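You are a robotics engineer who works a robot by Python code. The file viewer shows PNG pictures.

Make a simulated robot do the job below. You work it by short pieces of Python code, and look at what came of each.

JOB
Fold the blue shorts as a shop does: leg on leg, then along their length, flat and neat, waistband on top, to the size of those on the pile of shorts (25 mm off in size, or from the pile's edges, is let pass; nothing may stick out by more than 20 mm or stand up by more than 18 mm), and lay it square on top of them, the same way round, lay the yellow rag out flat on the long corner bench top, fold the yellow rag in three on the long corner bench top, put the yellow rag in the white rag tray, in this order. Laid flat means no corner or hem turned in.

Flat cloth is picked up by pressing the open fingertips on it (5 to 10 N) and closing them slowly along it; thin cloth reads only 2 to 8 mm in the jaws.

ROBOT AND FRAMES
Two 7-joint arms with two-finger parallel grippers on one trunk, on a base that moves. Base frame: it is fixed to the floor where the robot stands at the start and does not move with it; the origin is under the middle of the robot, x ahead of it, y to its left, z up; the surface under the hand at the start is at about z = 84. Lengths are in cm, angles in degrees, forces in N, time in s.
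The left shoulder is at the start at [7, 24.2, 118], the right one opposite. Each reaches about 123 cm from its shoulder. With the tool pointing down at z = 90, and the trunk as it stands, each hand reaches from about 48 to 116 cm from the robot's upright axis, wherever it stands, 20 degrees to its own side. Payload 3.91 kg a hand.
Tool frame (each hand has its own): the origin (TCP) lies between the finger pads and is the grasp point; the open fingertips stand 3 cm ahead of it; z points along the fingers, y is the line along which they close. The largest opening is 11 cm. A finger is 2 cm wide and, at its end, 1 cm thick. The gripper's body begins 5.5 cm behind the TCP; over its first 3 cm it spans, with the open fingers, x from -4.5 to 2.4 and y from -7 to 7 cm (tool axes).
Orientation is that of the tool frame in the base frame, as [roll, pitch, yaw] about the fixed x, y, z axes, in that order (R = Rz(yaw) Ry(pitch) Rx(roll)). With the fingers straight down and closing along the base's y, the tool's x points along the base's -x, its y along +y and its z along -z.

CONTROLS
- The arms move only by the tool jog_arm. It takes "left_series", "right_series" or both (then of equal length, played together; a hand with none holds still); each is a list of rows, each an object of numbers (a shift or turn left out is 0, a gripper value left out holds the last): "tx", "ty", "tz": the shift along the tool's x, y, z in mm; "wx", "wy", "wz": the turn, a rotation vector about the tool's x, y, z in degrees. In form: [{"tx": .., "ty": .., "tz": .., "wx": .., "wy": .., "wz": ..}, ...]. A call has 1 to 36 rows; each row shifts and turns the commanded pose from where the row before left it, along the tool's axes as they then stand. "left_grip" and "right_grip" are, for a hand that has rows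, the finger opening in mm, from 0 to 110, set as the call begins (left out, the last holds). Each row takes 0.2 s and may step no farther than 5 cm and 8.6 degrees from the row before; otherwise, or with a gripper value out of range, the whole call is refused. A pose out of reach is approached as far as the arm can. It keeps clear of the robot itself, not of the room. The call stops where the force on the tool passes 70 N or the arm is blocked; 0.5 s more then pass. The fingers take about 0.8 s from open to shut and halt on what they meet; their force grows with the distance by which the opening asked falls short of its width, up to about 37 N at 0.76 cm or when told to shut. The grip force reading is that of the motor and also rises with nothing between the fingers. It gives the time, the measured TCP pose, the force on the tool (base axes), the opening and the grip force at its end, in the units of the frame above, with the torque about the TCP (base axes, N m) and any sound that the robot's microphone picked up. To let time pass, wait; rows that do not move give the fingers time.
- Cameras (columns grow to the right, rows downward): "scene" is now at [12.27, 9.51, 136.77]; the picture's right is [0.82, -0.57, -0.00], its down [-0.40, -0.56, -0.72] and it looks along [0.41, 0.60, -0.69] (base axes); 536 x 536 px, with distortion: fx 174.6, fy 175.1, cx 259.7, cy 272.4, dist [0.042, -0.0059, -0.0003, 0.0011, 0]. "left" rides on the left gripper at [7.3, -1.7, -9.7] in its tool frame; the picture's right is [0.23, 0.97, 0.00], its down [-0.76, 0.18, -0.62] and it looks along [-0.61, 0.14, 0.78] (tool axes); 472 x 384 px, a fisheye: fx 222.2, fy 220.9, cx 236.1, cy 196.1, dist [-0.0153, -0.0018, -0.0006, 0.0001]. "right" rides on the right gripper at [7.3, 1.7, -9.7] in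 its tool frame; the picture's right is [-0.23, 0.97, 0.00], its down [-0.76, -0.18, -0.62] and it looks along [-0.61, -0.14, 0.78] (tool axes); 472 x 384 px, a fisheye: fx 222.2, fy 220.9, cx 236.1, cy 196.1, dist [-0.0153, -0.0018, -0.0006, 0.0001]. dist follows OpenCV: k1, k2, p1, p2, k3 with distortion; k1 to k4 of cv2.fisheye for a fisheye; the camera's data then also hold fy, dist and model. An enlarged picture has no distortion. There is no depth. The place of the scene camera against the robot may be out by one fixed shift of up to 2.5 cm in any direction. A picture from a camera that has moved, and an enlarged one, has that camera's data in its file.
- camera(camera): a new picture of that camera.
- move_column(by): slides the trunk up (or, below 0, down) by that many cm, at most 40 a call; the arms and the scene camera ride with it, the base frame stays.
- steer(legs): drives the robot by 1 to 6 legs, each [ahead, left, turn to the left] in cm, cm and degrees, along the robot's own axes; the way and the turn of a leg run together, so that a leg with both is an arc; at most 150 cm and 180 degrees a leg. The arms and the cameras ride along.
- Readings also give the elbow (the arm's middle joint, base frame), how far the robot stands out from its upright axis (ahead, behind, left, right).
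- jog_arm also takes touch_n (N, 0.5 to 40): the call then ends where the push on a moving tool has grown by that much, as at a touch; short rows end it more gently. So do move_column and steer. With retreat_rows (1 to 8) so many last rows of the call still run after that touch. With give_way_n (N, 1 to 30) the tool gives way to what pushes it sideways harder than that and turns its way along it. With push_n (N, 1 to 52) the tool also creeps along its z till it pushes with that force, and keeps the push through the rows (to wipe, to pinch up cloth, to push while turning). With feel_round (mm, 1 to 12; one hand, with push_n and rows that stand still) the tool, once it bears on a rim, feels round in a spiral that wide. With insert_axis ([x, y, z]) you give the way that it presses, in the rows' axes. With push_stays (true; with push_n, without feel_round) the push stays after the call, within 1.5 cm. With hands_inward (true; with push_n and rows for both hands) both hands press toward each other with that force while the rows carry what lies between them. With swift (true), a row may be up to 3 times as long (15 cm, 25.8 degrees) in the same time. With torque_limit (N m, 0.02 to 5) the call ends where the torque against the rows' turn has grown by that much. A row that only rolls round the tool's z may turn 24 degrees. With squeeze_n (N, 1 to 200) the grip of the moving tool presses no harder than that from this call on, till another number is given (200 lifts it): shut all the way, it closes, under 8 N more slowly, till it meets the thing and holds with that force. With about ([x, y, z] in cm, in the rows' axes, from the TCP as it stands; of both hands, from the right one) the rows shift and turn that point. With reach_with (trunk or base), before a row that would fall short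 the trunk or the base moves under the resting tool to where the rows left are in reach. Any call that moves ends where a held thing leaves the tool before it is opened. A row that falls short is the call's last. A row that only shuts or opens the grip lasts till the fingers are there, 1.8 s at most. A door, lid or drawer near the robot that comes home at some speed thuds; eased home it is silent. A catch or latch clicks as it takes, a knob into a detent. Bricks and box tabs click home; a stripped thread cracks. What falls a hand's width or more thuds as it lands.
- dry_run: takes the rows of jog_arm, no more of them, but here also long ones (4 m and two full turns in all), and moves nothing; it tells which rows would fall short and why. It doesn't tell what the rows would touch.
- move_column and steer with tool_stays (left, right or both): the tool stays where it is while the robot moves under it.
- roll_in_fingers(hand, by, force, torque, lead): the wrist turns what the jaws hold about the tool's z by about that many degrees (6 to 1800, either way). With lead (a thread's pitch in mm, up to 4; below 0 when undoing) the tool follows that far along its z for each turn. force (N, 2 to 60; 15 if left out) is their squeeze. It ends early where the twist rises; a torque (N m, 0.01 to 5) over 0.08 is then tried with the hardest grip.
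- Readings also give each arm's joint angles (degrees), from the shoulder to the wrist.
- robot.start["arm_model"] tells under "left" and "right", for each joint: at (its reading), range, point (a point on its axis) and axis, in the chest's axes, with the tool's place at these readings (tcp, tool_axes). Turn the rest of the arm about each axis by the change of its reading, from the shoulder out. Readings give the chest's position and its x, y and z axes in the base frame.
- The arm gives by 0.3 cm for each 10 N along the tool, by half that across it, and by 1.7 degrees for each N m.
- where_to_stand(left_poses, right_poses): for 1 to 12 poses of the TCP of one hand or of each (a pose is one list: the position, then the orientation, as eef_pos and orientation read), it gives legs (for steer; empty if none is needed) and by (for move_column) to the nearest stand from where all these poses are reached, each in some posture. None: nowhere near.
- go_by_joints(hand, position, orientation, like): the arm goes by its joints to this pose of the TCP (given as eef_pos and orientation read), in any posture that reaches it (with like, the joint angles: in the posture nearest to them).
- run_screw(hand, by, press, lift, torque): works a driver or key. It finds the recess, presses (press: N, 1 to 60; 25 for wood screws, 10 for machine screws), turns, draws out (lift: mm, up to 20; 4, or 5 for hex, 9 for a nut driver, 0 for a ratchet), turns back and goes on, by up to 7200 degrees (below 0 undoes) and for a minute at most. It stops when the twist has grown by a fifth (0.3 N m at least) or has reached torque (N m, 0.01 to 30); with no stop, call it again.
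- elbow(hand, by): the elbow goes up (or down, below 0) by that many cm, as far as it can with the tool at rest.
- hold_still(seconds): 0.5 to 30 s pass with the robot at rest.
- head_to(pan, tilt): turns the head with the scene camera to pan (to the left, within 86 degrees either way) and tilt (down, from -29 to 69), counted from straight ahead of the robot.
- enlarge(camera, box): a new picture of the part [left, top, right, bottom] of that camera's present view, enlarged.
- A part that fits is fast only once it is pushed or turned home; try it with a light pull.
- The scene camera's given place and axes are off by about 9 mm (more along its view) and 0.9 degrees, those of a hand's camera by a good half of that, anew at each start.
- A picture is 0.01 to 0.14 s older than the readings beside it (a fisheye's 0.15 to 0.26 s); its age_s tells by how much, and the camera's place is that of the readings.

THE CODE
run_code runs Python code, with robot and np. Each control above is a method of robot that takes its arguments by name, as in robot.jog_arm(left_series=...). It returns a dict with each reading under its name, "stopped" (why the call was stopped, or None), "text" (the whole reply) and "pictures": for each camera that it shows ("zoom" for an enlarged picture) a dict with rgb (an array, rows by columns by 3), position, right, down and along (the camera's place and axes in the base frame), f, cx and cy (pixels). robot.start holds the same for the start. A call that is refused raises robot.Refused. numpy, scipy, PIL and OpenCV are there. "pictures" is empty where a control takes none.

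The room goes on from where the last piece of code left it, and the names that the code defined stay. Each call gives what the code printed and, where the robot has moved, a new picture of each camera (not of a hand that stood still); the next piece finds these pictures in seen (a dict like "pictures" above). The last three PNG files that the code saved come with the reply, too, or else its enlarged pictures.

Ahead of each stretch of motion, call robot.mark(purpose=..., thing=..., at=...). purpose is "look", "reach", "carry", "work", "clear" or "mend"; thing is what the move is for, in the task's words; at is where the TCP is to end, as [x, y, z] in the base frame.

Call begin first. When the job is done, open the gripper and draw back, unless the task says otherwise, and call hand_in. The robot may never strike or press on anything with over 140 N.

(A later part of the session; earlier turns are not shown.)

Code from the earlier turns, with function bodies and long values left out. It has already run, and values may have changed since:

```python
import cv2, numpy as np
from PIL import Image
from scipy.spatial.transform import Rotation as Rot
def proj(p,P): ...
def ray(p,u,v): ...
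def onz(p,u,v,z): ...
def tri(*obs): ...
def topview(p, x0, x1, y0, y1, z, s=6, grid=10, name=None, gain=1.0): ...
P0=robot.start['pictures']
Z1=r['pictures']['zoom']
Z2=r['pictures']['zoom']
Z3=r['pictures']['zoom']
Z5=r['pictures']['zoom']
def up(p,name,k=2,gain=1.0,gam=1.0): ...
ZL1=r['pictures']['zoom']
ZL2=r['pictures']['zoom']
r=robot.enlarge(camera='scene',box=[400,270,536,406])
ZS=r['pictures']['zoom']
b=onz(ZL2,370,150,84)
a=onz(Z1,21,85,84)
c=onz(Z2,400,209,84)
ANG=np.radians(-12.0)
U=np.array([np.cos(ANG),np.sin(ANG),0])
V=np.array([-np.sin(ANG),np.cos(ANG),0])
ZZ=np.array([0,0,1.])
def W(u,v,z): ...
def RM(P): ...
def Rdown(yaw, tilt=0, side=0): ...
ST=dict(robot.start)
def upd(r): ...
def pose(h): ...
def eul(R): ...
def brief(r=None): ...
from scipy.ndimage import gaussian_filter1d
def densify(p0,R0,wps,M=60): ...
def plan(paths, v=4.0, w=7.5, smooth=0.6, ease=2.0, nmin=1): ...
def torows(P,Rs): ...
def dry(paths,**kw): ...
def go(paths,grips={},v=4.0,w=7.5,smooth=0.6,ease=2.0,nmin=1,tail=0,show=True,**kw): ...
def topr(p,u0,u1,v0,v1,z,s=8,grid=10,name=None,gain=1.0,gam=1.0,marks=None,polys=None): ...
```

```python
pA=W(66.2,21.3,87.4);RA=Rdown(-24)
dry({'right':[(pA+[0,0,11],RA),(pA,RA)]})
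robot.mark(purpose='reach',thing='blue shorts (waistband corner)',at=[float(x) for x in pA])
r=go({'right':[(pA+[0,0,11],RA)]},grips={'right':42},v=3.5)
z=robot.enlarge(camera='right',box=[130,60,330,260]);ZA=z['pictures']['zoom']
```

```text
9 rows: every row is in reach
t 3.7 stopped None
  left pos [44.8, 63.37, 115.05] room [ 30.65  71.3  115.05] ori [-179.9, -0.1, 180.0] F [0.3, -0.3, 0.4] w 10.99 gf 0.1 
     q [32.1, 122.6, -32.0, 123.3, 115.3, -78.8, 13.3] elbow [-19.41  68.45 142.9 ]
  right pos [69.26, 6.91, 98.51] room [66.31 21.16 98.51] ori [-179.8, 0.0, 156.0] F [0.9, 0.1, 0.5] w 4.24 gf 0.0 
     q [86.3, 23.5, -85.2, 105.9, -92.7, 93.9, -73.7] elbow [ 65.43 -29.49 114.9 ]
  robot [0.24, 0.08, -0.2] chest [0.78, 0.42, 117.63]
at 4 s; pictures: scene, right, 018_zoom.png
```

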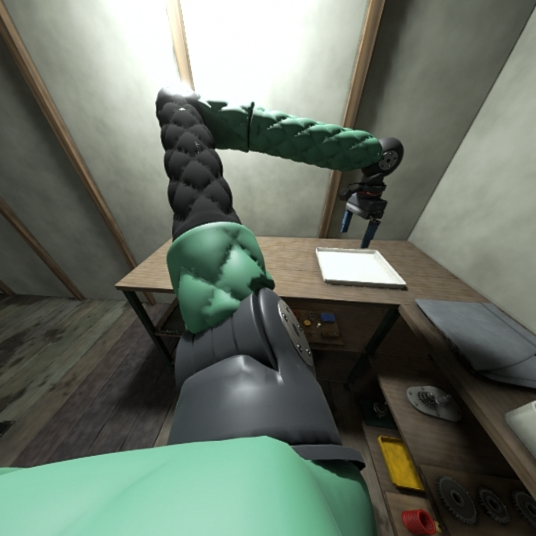

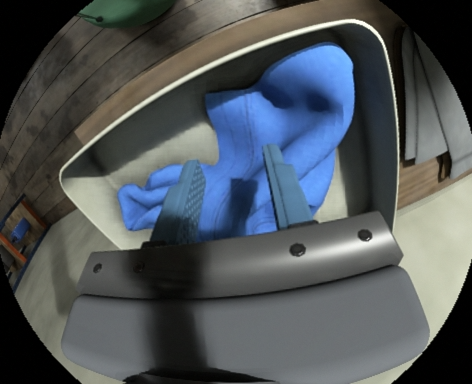

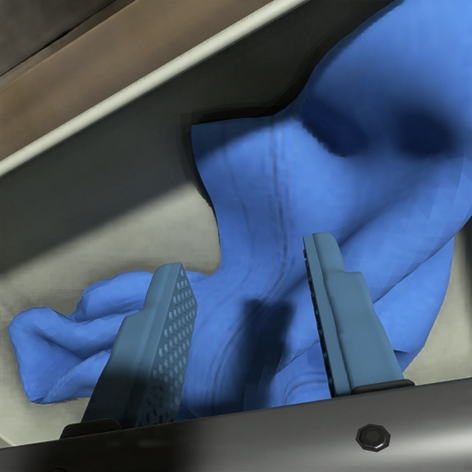

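```python
def T(*o):
    X,e=tri(*o);return RM(X),e
print('A',T((ZA,191,126),(Z5,205/2,328/2)))
print('band seam at side',T((ZA,271,121),(Z5,322/2,396/2)))
print('notch',T((ZA,214,274),(Z5,92/2,654/2)))
RA1=seen['right']
print('rim corners',T((RA1,60,178),(P0['right'],129,36)),T((RA1,372,25),(P0['right'],368,33)))
a=topr(ZA,57,77,10,30,86,s=24,grid=2);b=topr(Z5,57,77,10,30,86,s=24,grid=2)
Image.fromarray(np.hstack([a,b])).save('a.png')
for z in (90,92,94,96): print(z,RM(onz(ZA,150,85,z)),RM(onz(Z5,102,75,z)))
```

```text
A (array([62.62, 19.57, 86.27]), [0.13, 0.13])
band seam at side (array([64.18, 23.17, 85.63]), [0.1, 0.1])
notch (array([70.77, 16.35, 85.51]), [0.13, 0.13])
rim corners (array([60.61,  1.04, 91.4 ]), [0.08, 0.08]) (array([60.43, 32.29, 96.06]), [0.05, 0.05])
90 [60.1  19.62 90.  ] [59.85 19.04 90.  ]
92 [60.05 20.13 92.  ] [60.14 18.85 92.  ]
94 [59.99 20.63 94.  ] [60.44 18.67 94.  ]
96 [59.94 21.14 96.  ] [60.74 18.48 96.  ]
at 4 s; pictures: a.png
```

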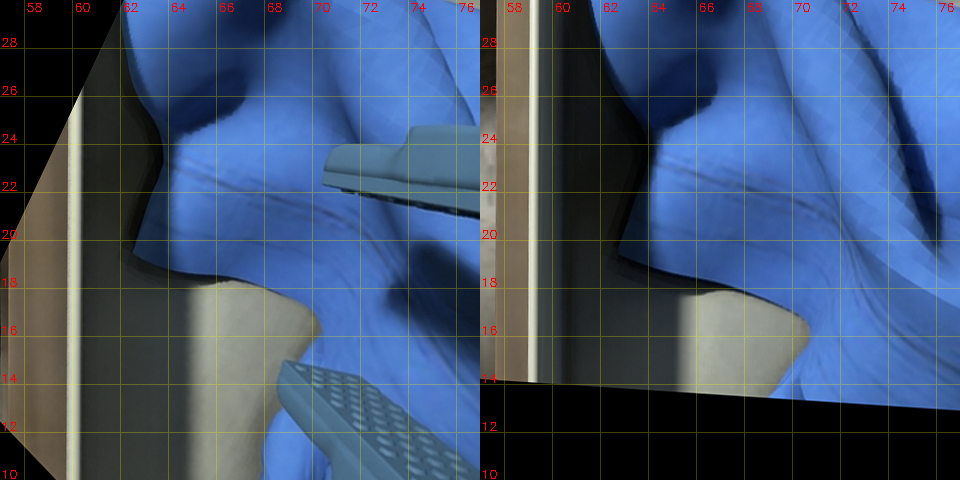

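```python
pA=W(66.0,21.2,87.4)
r=go({'right':[(pA+[0,0,1.8],RA)]},v=3.0,show=False)
r=go({'right':[(pA+[0,0,-0.8],RA)]},v=0.45,ease=0,touch_n=5)
print(r['text'][:300])
```

```text
t 6.8 stopped stopped in row 5 (right hand): the force on the tool changed by as much as was asked; the commanded pose now lies on the row's line, as far along as the tool got
  left pos [44.69, 63.33, 115.24] room [ 30.55  71.24 115.24] ori [-179.9, -0.1, 180.0] F [0.4, -0.5, 0.2] w 10.99 gf 0.1 
     q [32.1, 122.6, -32.0, 123.3, 115.2, -78.9, 13.3] elbow [-19.65  68.86 142.23]
  right pos [69.03, 7.14, 87.95] room [66.04 21.34 87.95] ori [179.5, -0.2, 155.8] F [-1.2, -1.3, 2.5] w 4.2 gf 0.1 
     q [80.2, 23.5, -89.5, 105.0, -99.8, 88.2, -74.3] elbow [ 65.26 -29.58 109.09]
  robot [0.24, 0.08, -0.2] chest [0.77, 0.42, 117.63]
t: 6.8
left_eef_pos: [44.69, 63.33, 115.24]
left_orientation: [-179.9, -0.1, 180.0]
left_ft_force: [0.4, -0.5, 0.2]
left_ft_torque: [-0.01, -0.02, 0.0]
left_width: 10.99
left_finger_force: 0.1
left_joint angles: [32.1, 122.6, -32.0, 123.3, 115.2, -78.9, 13.3]
left_elbow: [-4.9, 71.44, 142.23]
right_
at 7 s; pictures: scene, right
```

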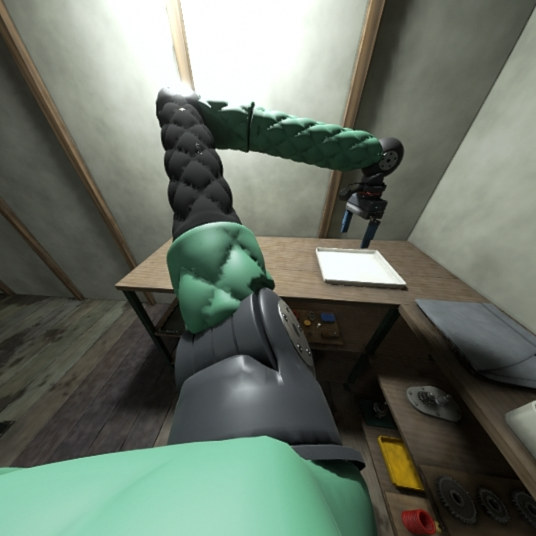

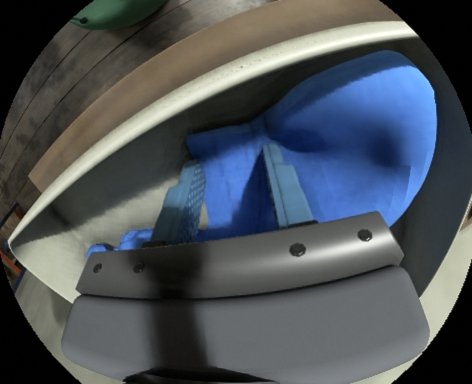

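```python
z=robot.enlarge(camera='right',box=[160,100,310,250]);up(z['pictures']['zoom'],'a.png',gam=0.7)
print(ST['right_ft_torque'])
```

```text
[0.08, -0.06, 0.01]
at 7 s; pictures: a.png
```

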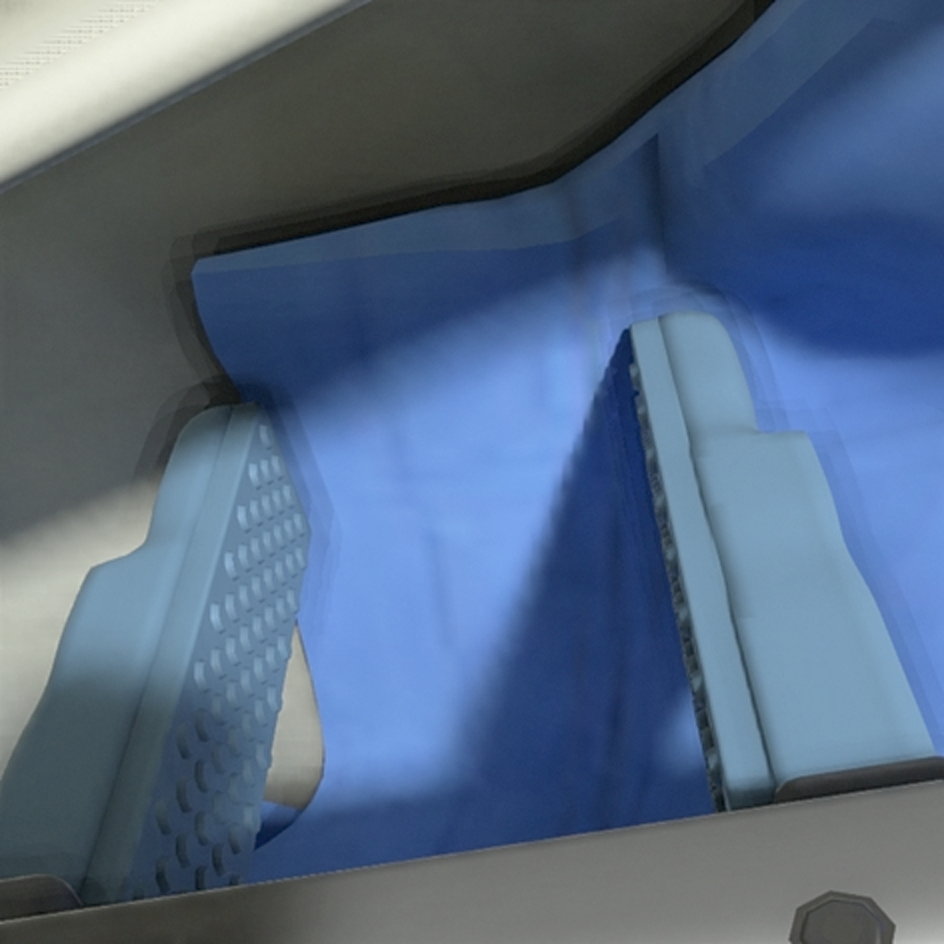

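```python
r=upd(robot.jog_arm(right_series=[{'tx':0}]*3,push_n=7));brief(r)
r=upd(robot.jog_arm(right_series=[{'tx':0}]*7,push_n=7,right_grip=0,squeeze_n=36));brief(r)
print(r['text'][-400:])
z=robot.enlarge(camera='right',box=[160,100,310,250]);up(z['pictures']['zoom'],'a.png',gam=0.7)
```

```text
t 7.8 stopped None
  left pos [44.64, 63.31, 115.27] room [ 30.5   71.21 115.27] ori [-179.9, -0.1, 180.0] F [0.2, -0.9, -0.5] w 10.99 gf 0.1 
     q [32.1, 122.6, -32.0, 123.3, 115.2, -78.8, 13.3] elbow [-19.65  68.86 142.23]
  right pos [68.98, 6.95, 87.8] room [66.03 21.14 87.8 ] ori [179.4, -0.1, 155.8] F [-0.5, -0.5, 5.1] w 4.2 gf 0.0 
     q [80.1, 23.5, -89.6, 105.1, -100.0, 88.1, -74.3] elbow [ 65.26 -29.58 109.09]
  robot [0.24, 0.08, -0.2] chest [0.7, 0.44, 117.58]
t 11.0 stopped None
  left pos [44.64, 63.32, 115.27] room [ 30.5   71.22 115.27] ori [-179.9, -0.1, 180.0] F [-0.8, 0.4, 0.4] w 10.99 gf 0.1 
     q [32.0, 122.5, -31.9, 123.3, 115.2, -78.9, 13.3] elbow [-19.65  68.86 142.23]
  right pos [68.94, 7.0, 87.82] room [65.98 21.18 87.82] ori [179.5, 0.2, 156.0] F [-0.9, -1.3, 7.6] w 0.3 gf 37.4 
     q [80.1, 23.4, -89.8, 105.0, -100.4, 88.1, -74.3] elbow [ 64.79 -29.5  108.78]
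  robot [0.24, 0.08, -0.2] chest [0.67, 0.44, 117.57]
-89.8, 105.0, -100.4, 88.1, -74.3]
right_elbow: [57.24, -42.33, 108.78]
right joints allow a turn about the tool's z of: [250.0, -90.0]
trunk travel left (down, up): [-62.2, 31.8]
robot x, y, heading: [0.24, 0.08, -0.2]
stands out: [73.7, 27.0, 80.4, 48.9]
chest position: [0.67, 0.44, 117.57]
chest axes: [[1.0, 0.0, -0.0061], [0.0, 1.0, -0.0036], [0.0061, 0.0036, 1.0]]
head pan, tilt: [83.9, 35.0]
at 11 s; pictures: scene, right, a.png
```

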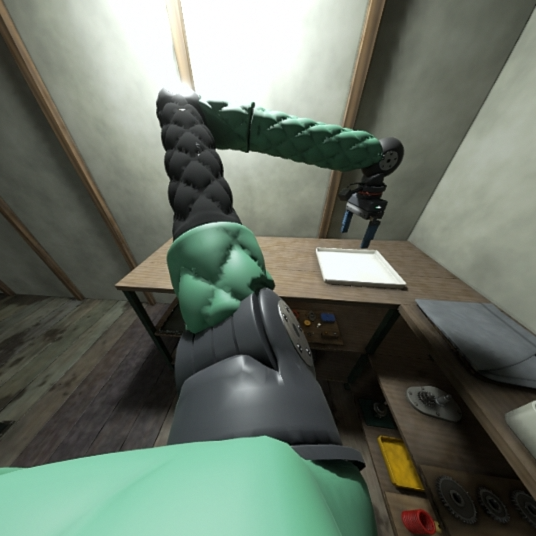

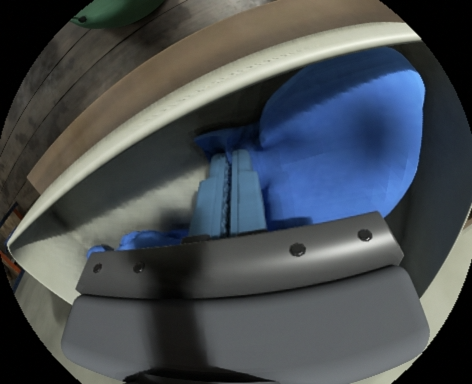

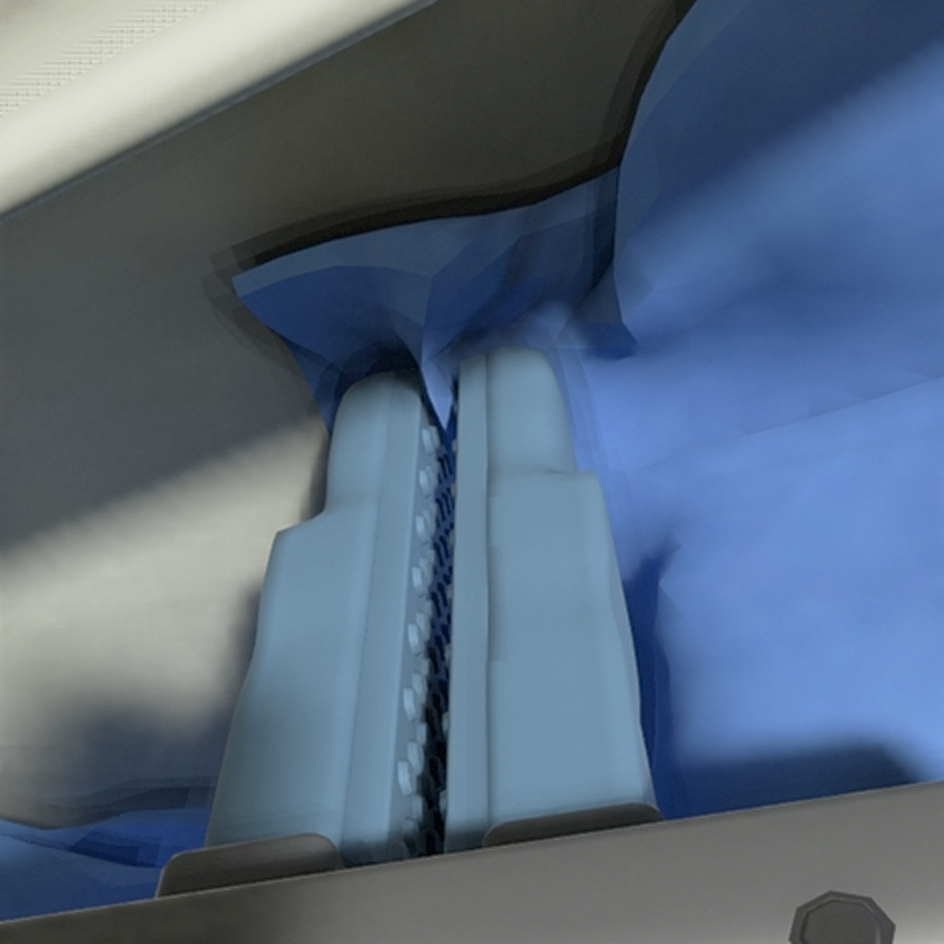

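```python
wp=[(W(67,20.5,98),RA),(W(69,18,134),Rdown(-12))]
dry({'right':wp})
robot.mark(purpose='carry',thing='blue shorts',at=[float(x) for x in W(69,18,162)])
r=go({'right':wp},v=3.6)
```

```text
14 rows: every row is in reach
t 14.7 stopped None
  left pos [44.66, 63.31, 115.27] room [ 30.52  71.21 115.27] ori [-179.9, -0.1, 180.0] F [-0.3, 0.2, -0.1] w 10.99 gf 0.1 
     q [32.2, 122.6, -31.9, 123.3, 115.4, -78.9, 13.2] elbow [-19.22  68.37 142.34]
  right pos [71.36, 3.32, 133.41] room [ 69.11  18.08 133.41] ori [-179.7, -0.3, 167.9] F [0.0, 0.4, -2.2] w 0.3 gf 36.9 
     q [115.7, 23.3, -85.2, 92.1, -65.3, 103.3, -95.0] elbow [ 60.81 -30.31 139.67]
  robot [0.24, 0.08, -0.2] chest [0.78, 0.43, 117.42]
at 15 s; pictures: scene, right
```

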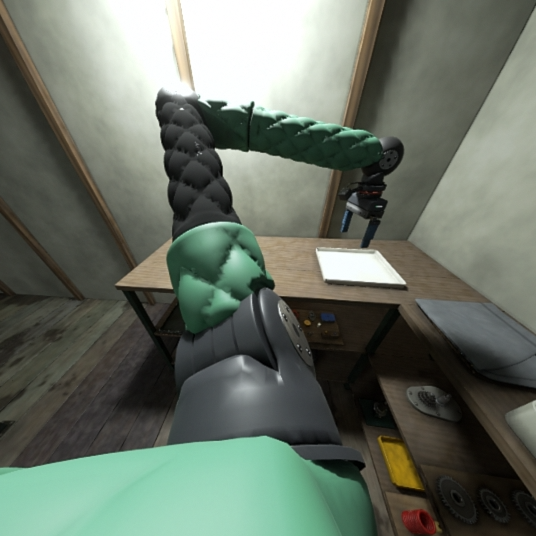

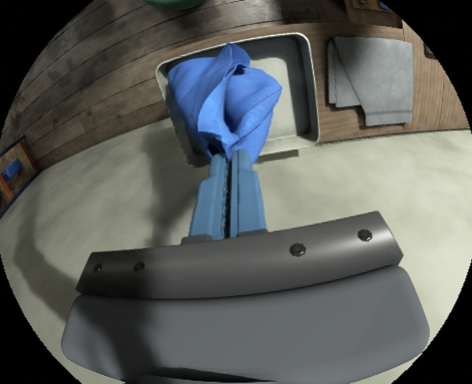

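```python
PILE_R1=seen['right']
ZP1=robot.enlarge(camera='right',box=[315,25,425,135])['pictures']['zoom']
r=upd(robot.move_column(by=29));
r=upd(robot.head_to(pan=10,tilt=35));brief(r)
```

```text
t 25.0 stopped None
  left pos [44.72, 63.37, 144.1] room [ 30.57  71.28 144.1 ] ori [-179.9, -0.1, 180.0] F [0.0, -0.1, -0.3] w 10.99 gf 0.0 
     q [32.4, 122.8, -32.0, 123.4, 115.4, -79.0, 13.2] elbow [-20.06  68.36 171.34]
  right pos [71.52, 3.44, 162.31] room [ 69.24  18.23 162.31] ori [-179.7, -0.3, 167.8] F [-0.4, -0.1, -3.0] w 0.3 gf 37.2 
     q [116.1, 23.3, -85.7, 92.1, -64.9, 103.0, -95.1] elbow [ 60.38 -30.27 169.46]
  robot [0.24, 0.08, -0.2] chest [0.94, 0.43, 146.26]
at 25 s; pictures: scene, right, left, 031_zoom.png
```

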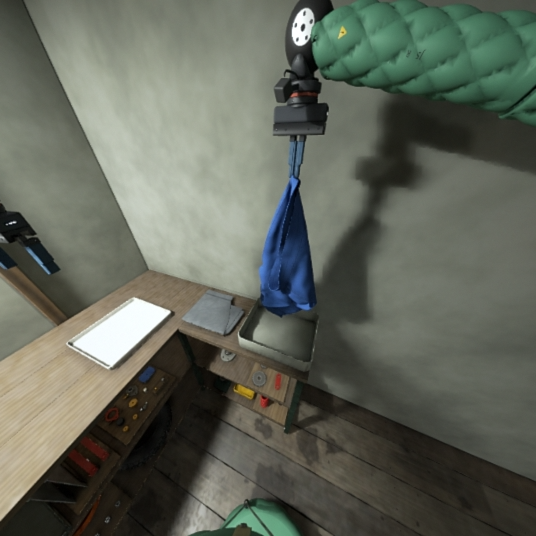

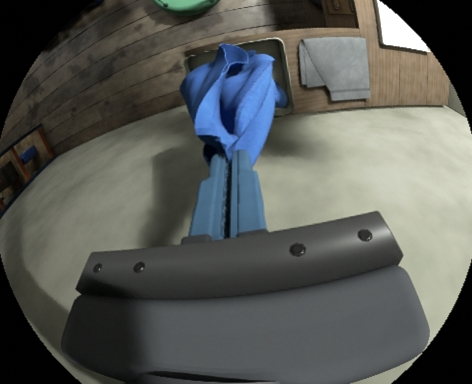

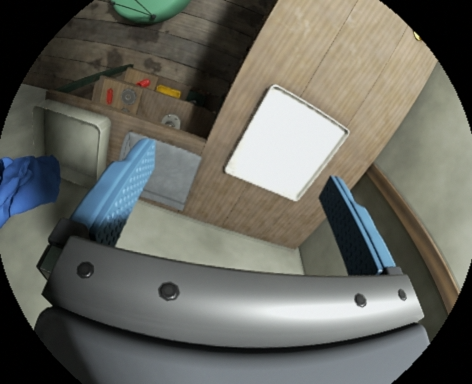

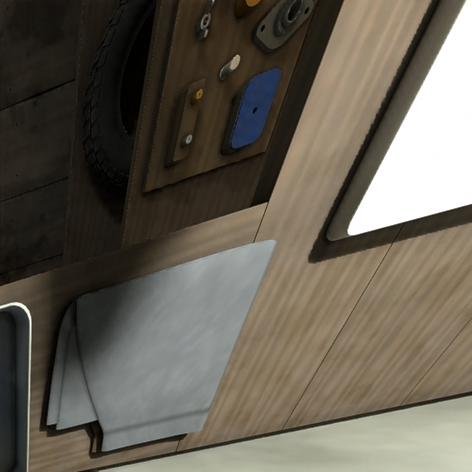

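```python
PILE_R2=seen['right'];PILE_L2=seen['left'];S2=seen['scene']
ZP2=robot.enlarge(camera='right',box=[290,25,380,115])['pictures']['zoom']
H1=robot.enlarge(camera='scene',box=[215,170,365,320])['pictures']['zoom']
H2=robot.enlarge(camera='right',box=[170,35,300,165])['pictures']['zoom']
H3=robot.enlarge(camera='left',box=[0,130,100,250])['pictures']['zoom']
up(H1,'a.png',gam=0.7);up(H2,'b.png',gam=0.9);up(H3,'c.png',gam=0.7)
```

```text
at 25 s; pictures: a.png, b.png, c.png
```

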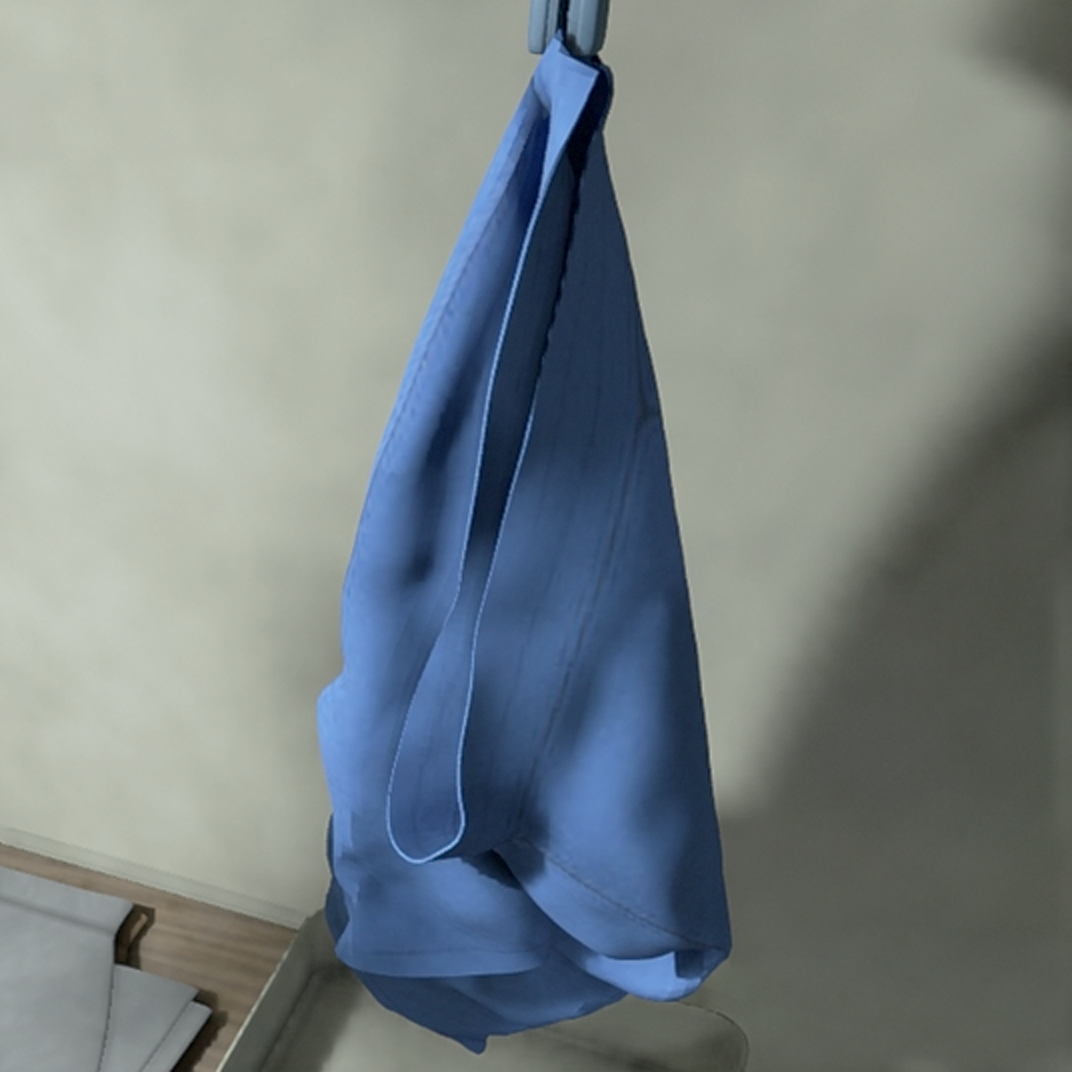

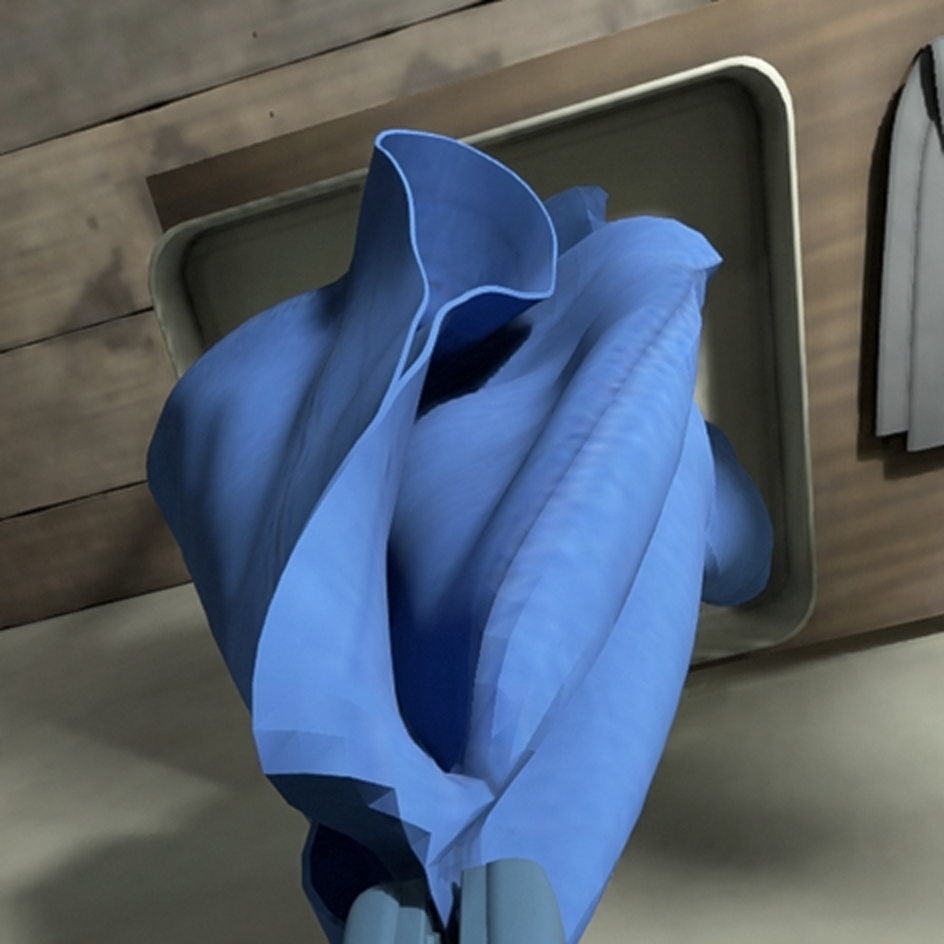

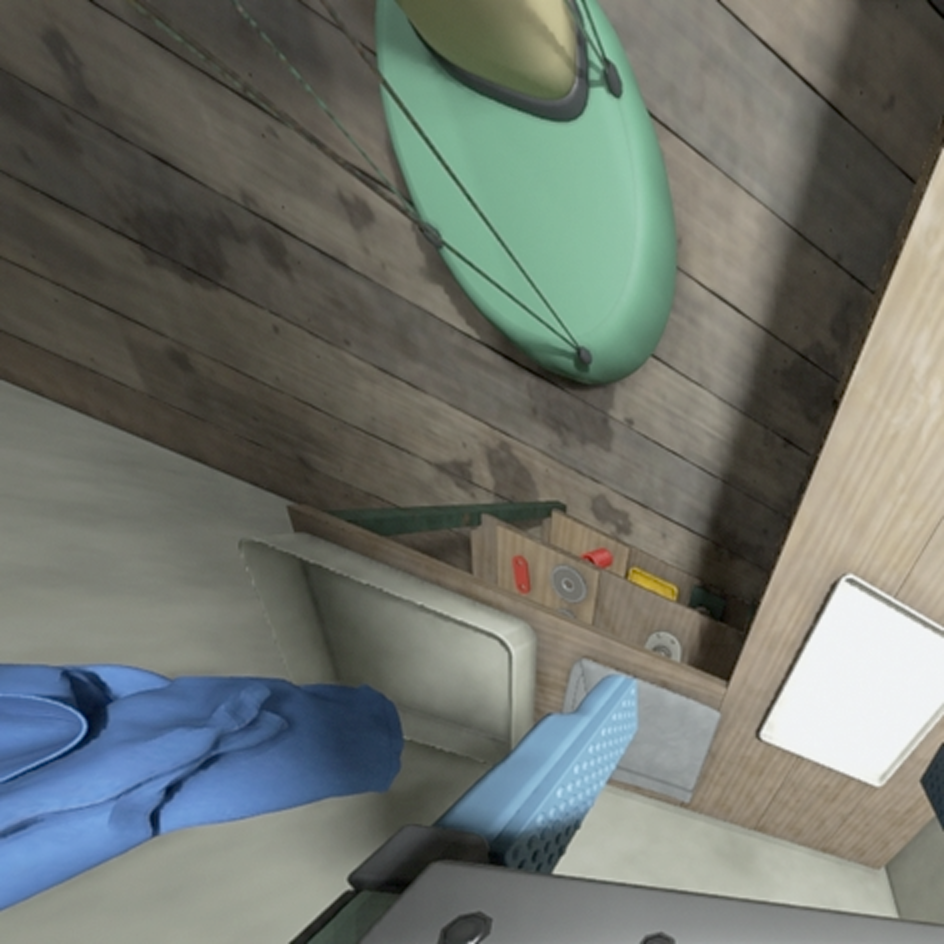

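```python
H4=robot.enlarge(camera='scene',box=[255,250,315,310])['pictures']['zoom']
H5=robot.enlarge(camera='right',box=[205,35,265,95])['pictures']['zoom']
up(H4,'a.png',gam=0.7);up(H5,'b.png',gam=0.9)
print(tri((H1,425/2,862/2),(H3,85/2,725/2)))
# epipolar check: points along scene rays projected in right-hand zoom
for uv in [(388,810),(400,850),(425,862),(450,850),(465,825),(458,780),(460,600),(520,840)]:
    d=ray(H1,uv[0]/2,uv[1]/2);o=H1['position']
    print(uv,[(t,(proj(H2,o+d*t)*2).round().tolist(),) for t in (58,61,64,67,70)], (o+d*64).round(1))
```

```text
(array([ 66.72,   5.8 , 125.05]), [0.88, 0.88])
(388, 810) [(58, [480.0, 74.0]), (61, [522.0, 170.0]), (64, [558.0, 252.0]), (67, [589.0, 322.0]), (70, [616.0, 384.0])] [ 67.3   7.9 126.5]
(400, 850) [(58, [439.0, 46.0]), (61, [482.0, 140.0]), (64, [518.0, 221.0]), (67, [549.0, 291.0]), (70, [577.0, 352.0])] [ 66.1   7.1 125. ]
(425, 862) [(58, [398.0, 62.0]), (61, [441.0, 155.0]), (64, [478.0, 234.0]), (67, [510.0, 303.0]), (70, [538.0, 363.0])] [ 65.9   5.8 124.6]
(450, 850) [(58, [371.0, 103.0]), (61, [415.0, 194.0]), (64, [452.0, 272.0]), (67, [485.0, 339.0]), (70, [513.0, 398.0])] [ 66.4   4.6 125.1]
(465, 825) [(58, [365.0, 146.0]), (61, [409.0, 236.0]), (64, [446.0, 313.0]), (67, [479.0, 380.0]), (70, [507.0, 438.0])] [ 67.3   4.  126.1]
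(458, 780) [(58, [399.0, 187.0]), (61, [443.0, 278.0]), (64, [480.0, 355.0]), (67, [513.0, 422.0]), (70, [541.0, 480.0])] [ 68.6   4.6 127.9]
(460, 600) [(58, [494.0, 380.0]), (61, [539.0, 473.0]), (64, [577.0, 553.0]), (67, [610.0, 621.0]), (70, [639.0, 680.0])] [ 73.6   5.4 135.4]
(520, 840) [(58, [283.0, 185.0]), (61, [329.0, 272.0]), (64, [368.0, 347.0]), (67, [402.0, 411.0]), (70, [431.0, 467.0])] [ 67.    1.2 125.8]
at 25 s; pictures: a.png, b.png
```

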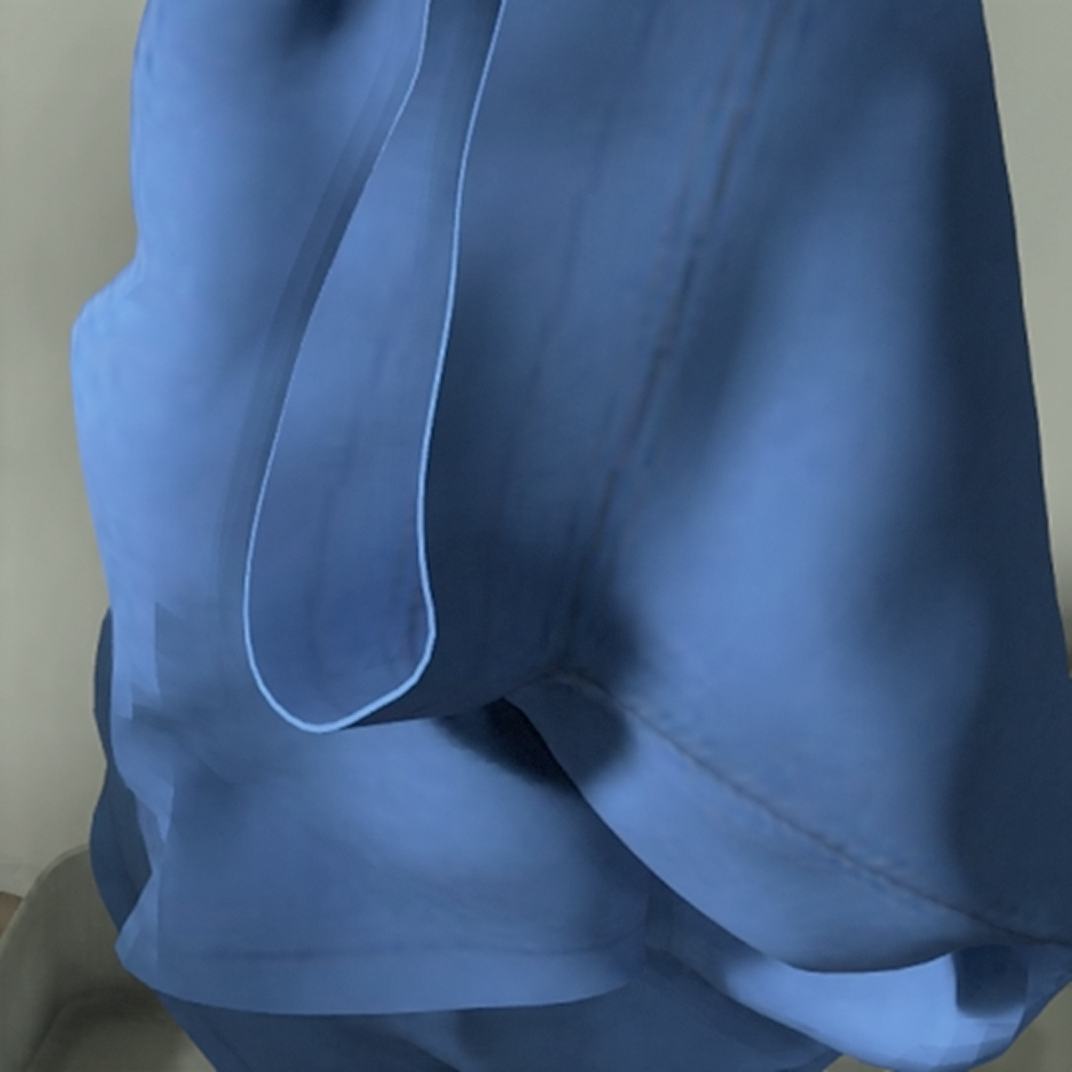

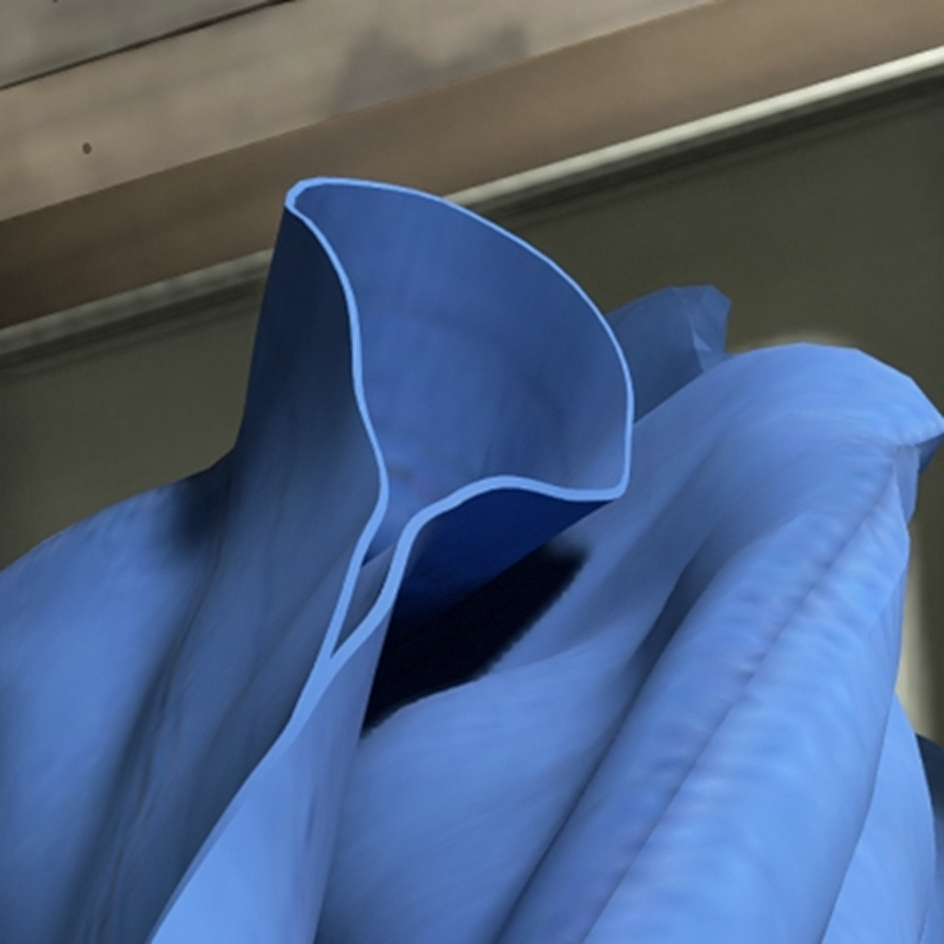

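```python
H6=robot.enlarge(camera='scene',box=[272,160,317,205])['pictures']['zoom']
up(H6,'a.png',gam=0.7)
H7=robot.enlarge(camera='left',box=[0,150,60,210])['pictures']['zoom']
up(H7,'b.png',gam=0.7)
print('kink',tri((H4,433/2,637/2),(H5,288/2,203/2)))
print('seam/band',tri((H4,560/2,665/2),(H5,238/2,440/2)))
pR,RR=pose('right');tip=pR+RR[:,2]*3
print('tip',tip,proj(H6,tip)*2,proj(H1,tip)*2)
pL,RL=pose('left')
for s in(1,-1): print(proj(S2,pL+RL[:,2]*3+RL[:,1]*6*s))
H8=robot.enlarge(camera='scene',box=[0,200,90,290])['pictures']['zoom']
im=cv2.resize(H8['rgb'],None,fx=2,fy=2)
for s in(1,-1):
    for dx in(-1,1):
        q=proj(H8,pL+RL[:,2]*3+RL[:,1]*5.5*s+RL[:,0]*dx)*2+0.5;cv2.drawMarker(im,(int(q[0]),int(q[1])),(255,0,0),0,12,1)
Image.fromarray(im).save('c.png')
```

```text
kink (array([ 62.73,   4.1 , 129.91]), [0.12, 0.12])
seam/band (array([ 64.87,   1.78, 127.8 ]), [0.2, 0.2])
tip [ 71.5    3.43 159.31] [465.29 491.11] [549.74  75.59]
[ 14.65 267.6 ]
[ 56.85 272.52]
at 25 s; pictures: a.png, b.png, c.png
```

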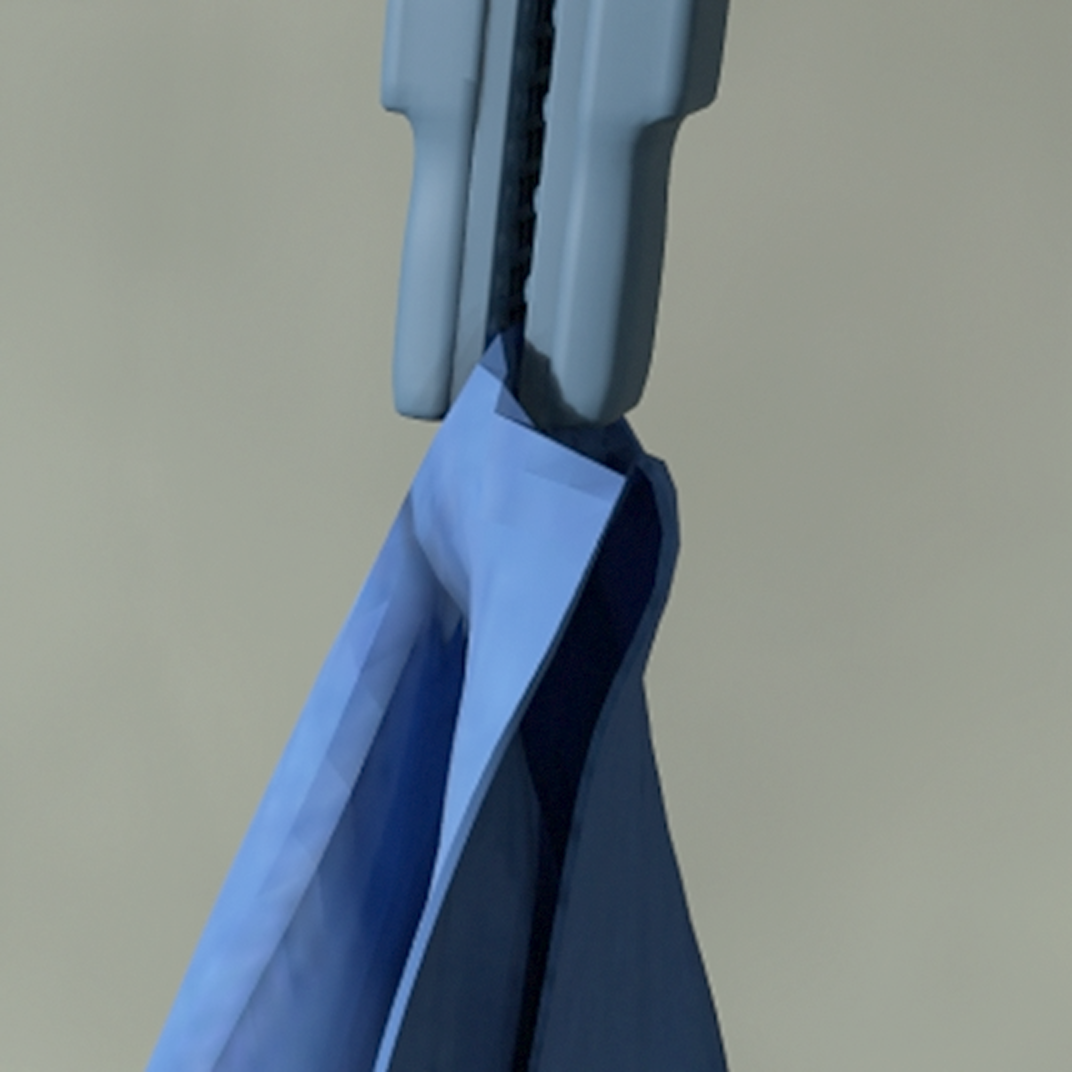

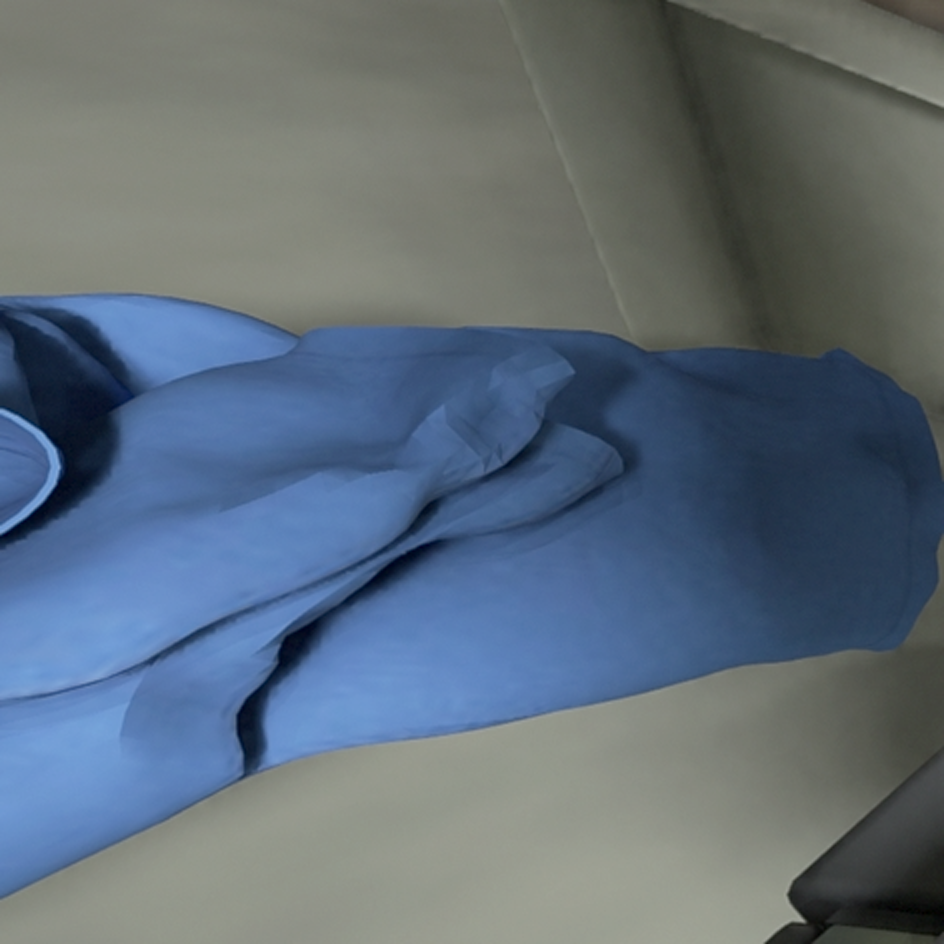

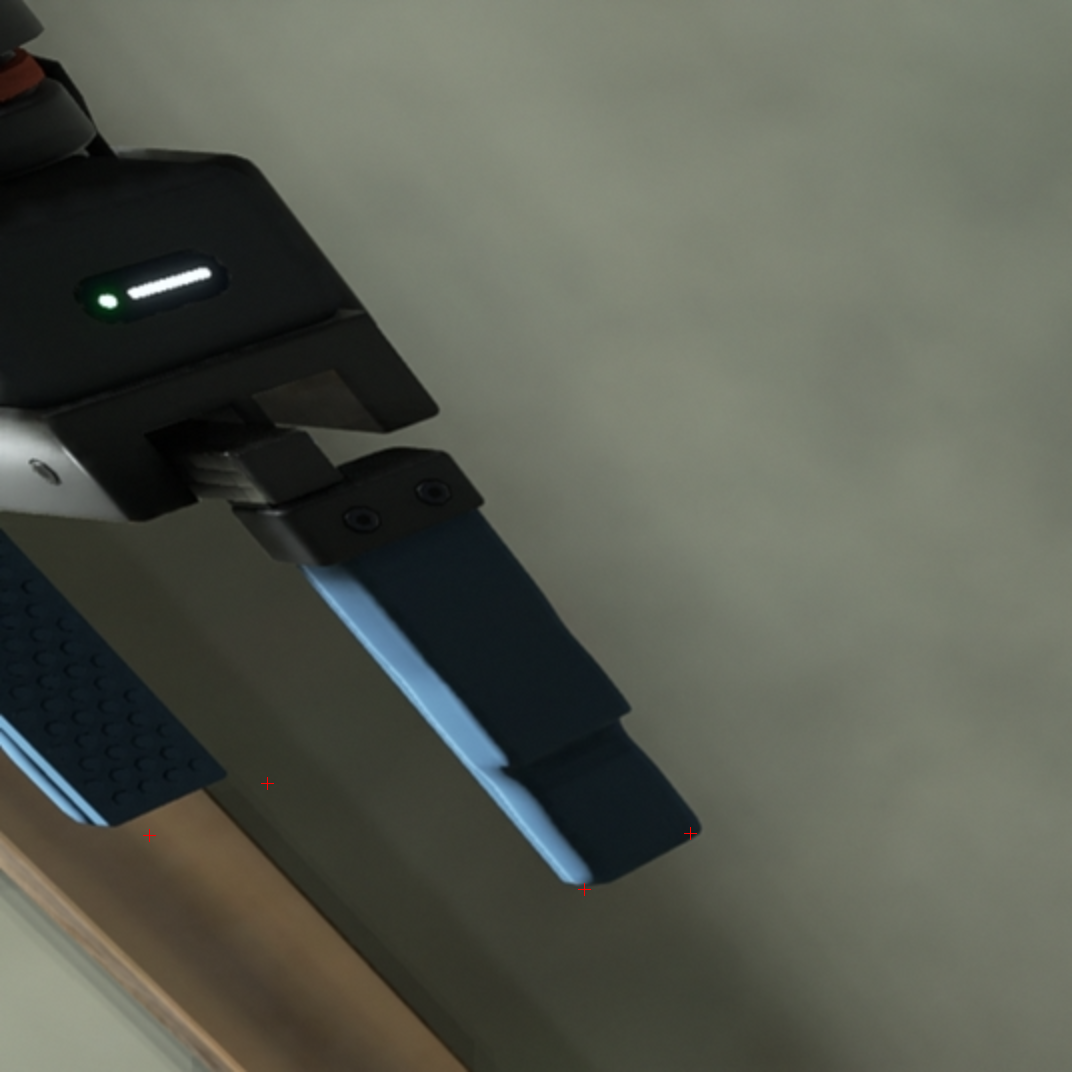

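```python
def dens(pts,n=20):
    pts=np.array(pts,float);return np.concatenate([np.linspace(a,b,n,endpoint=False) for a,b in zip(pts[:-1],pts[1:])])
def match(pa,uv,pb,curve):
    best=min(((tri((pa,*uv),(pb,*c)),c) for c in curve),key=lambda t:t[0][1][0]);return best[0][0],best[0][1][0]
c1=dens([(288,203),(320,235),(347,285),(357,380),(380,460),(385,505),(360,560),(330,655)],8)/2
c2=dens([(288,203),(300,185),(330,180),(420,193),(500,230),(570,280),(615,345),(630,400),(622,490)],8)/2
for uv in [(428,600),(421,520),(426,430),(445,330),(458,200)]: print('p1',uv,*match(H4,np.array(uv)/2,H5,c1))
for uv in [(418,680),(370,710),(320,728),(275,705),(250,660),(246,590),(260,490)]: print('p2',uv,*match(H4,np.array(uv)/2,H5,c2))
def Rzy(z,y):
    z=np.array(z,float);z/=np.linalg.norm(z);y=np.array(y,float);y-=z*(y@z);y/=np.linalg.norm(y);return np.stack([np.cross(y,z),y,z],1)
e2=np.array([0.58,-0.60,-0.55]);RB=Rzy(e2,[0.63,0.76,-0.15]);print(RB,eul(RB))
gB=np.array([63.2,4.1,130.9])
pre=gB-RB[:,2]*11
dry({'left':[(pre+[-4,8,3],RB),(pre,RB),(gB,RB)]})
```

```text
p1 (428, 600) [ 64.85   4.19 129.08] 0.01
p1 (421, 520) [ 62.86   4.37 132.49] 0.0
p1 (426, 430) [ 64.6    4.5  133.22] 0.01
p1 (445, 330) [ 65.88   4.33 134.6 ] 0.0
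p1 (458, 200) [ 66.26   4.32 137.17] 0.01
p2 (418, 680) [ 62.68   4.18 128.91] 0.01
p2 (370, 710) [ 62.84   5.07 127.89] 0.03
p2 (320, 728) [ 63.35   5.98 126.86] 0.02
p2 (275, 705) [ 64.41   6.98 126.39] 0.0
p2 (250, 660) [ 65.32   7.62 126.69] 0.02
p2 (246, 590) [ 65.94   7.8  127.94] 0.0
p2 (260, 490) [ 65.27   7.54 130.95] 0.0
[[-0.51  0.64  0.58]
 [ 0.26  0.76 -0.6 ]
 [-0.82 -0.15 -0.55]] [-164.29864068136544, 55.13581797944457, 152.9408383169277]
19 rows: left hand would fall short: row 9, 10, 11, 12, 13 (row 9: joint 4 at its end (1 is at the shoulder); short by 1.1 cm and 2.0 degrees; another posture of the arm reaches the last pose; with reach_with the robot looks for a place from which the rows are in reach)
at 25 s; pictures: scene
```

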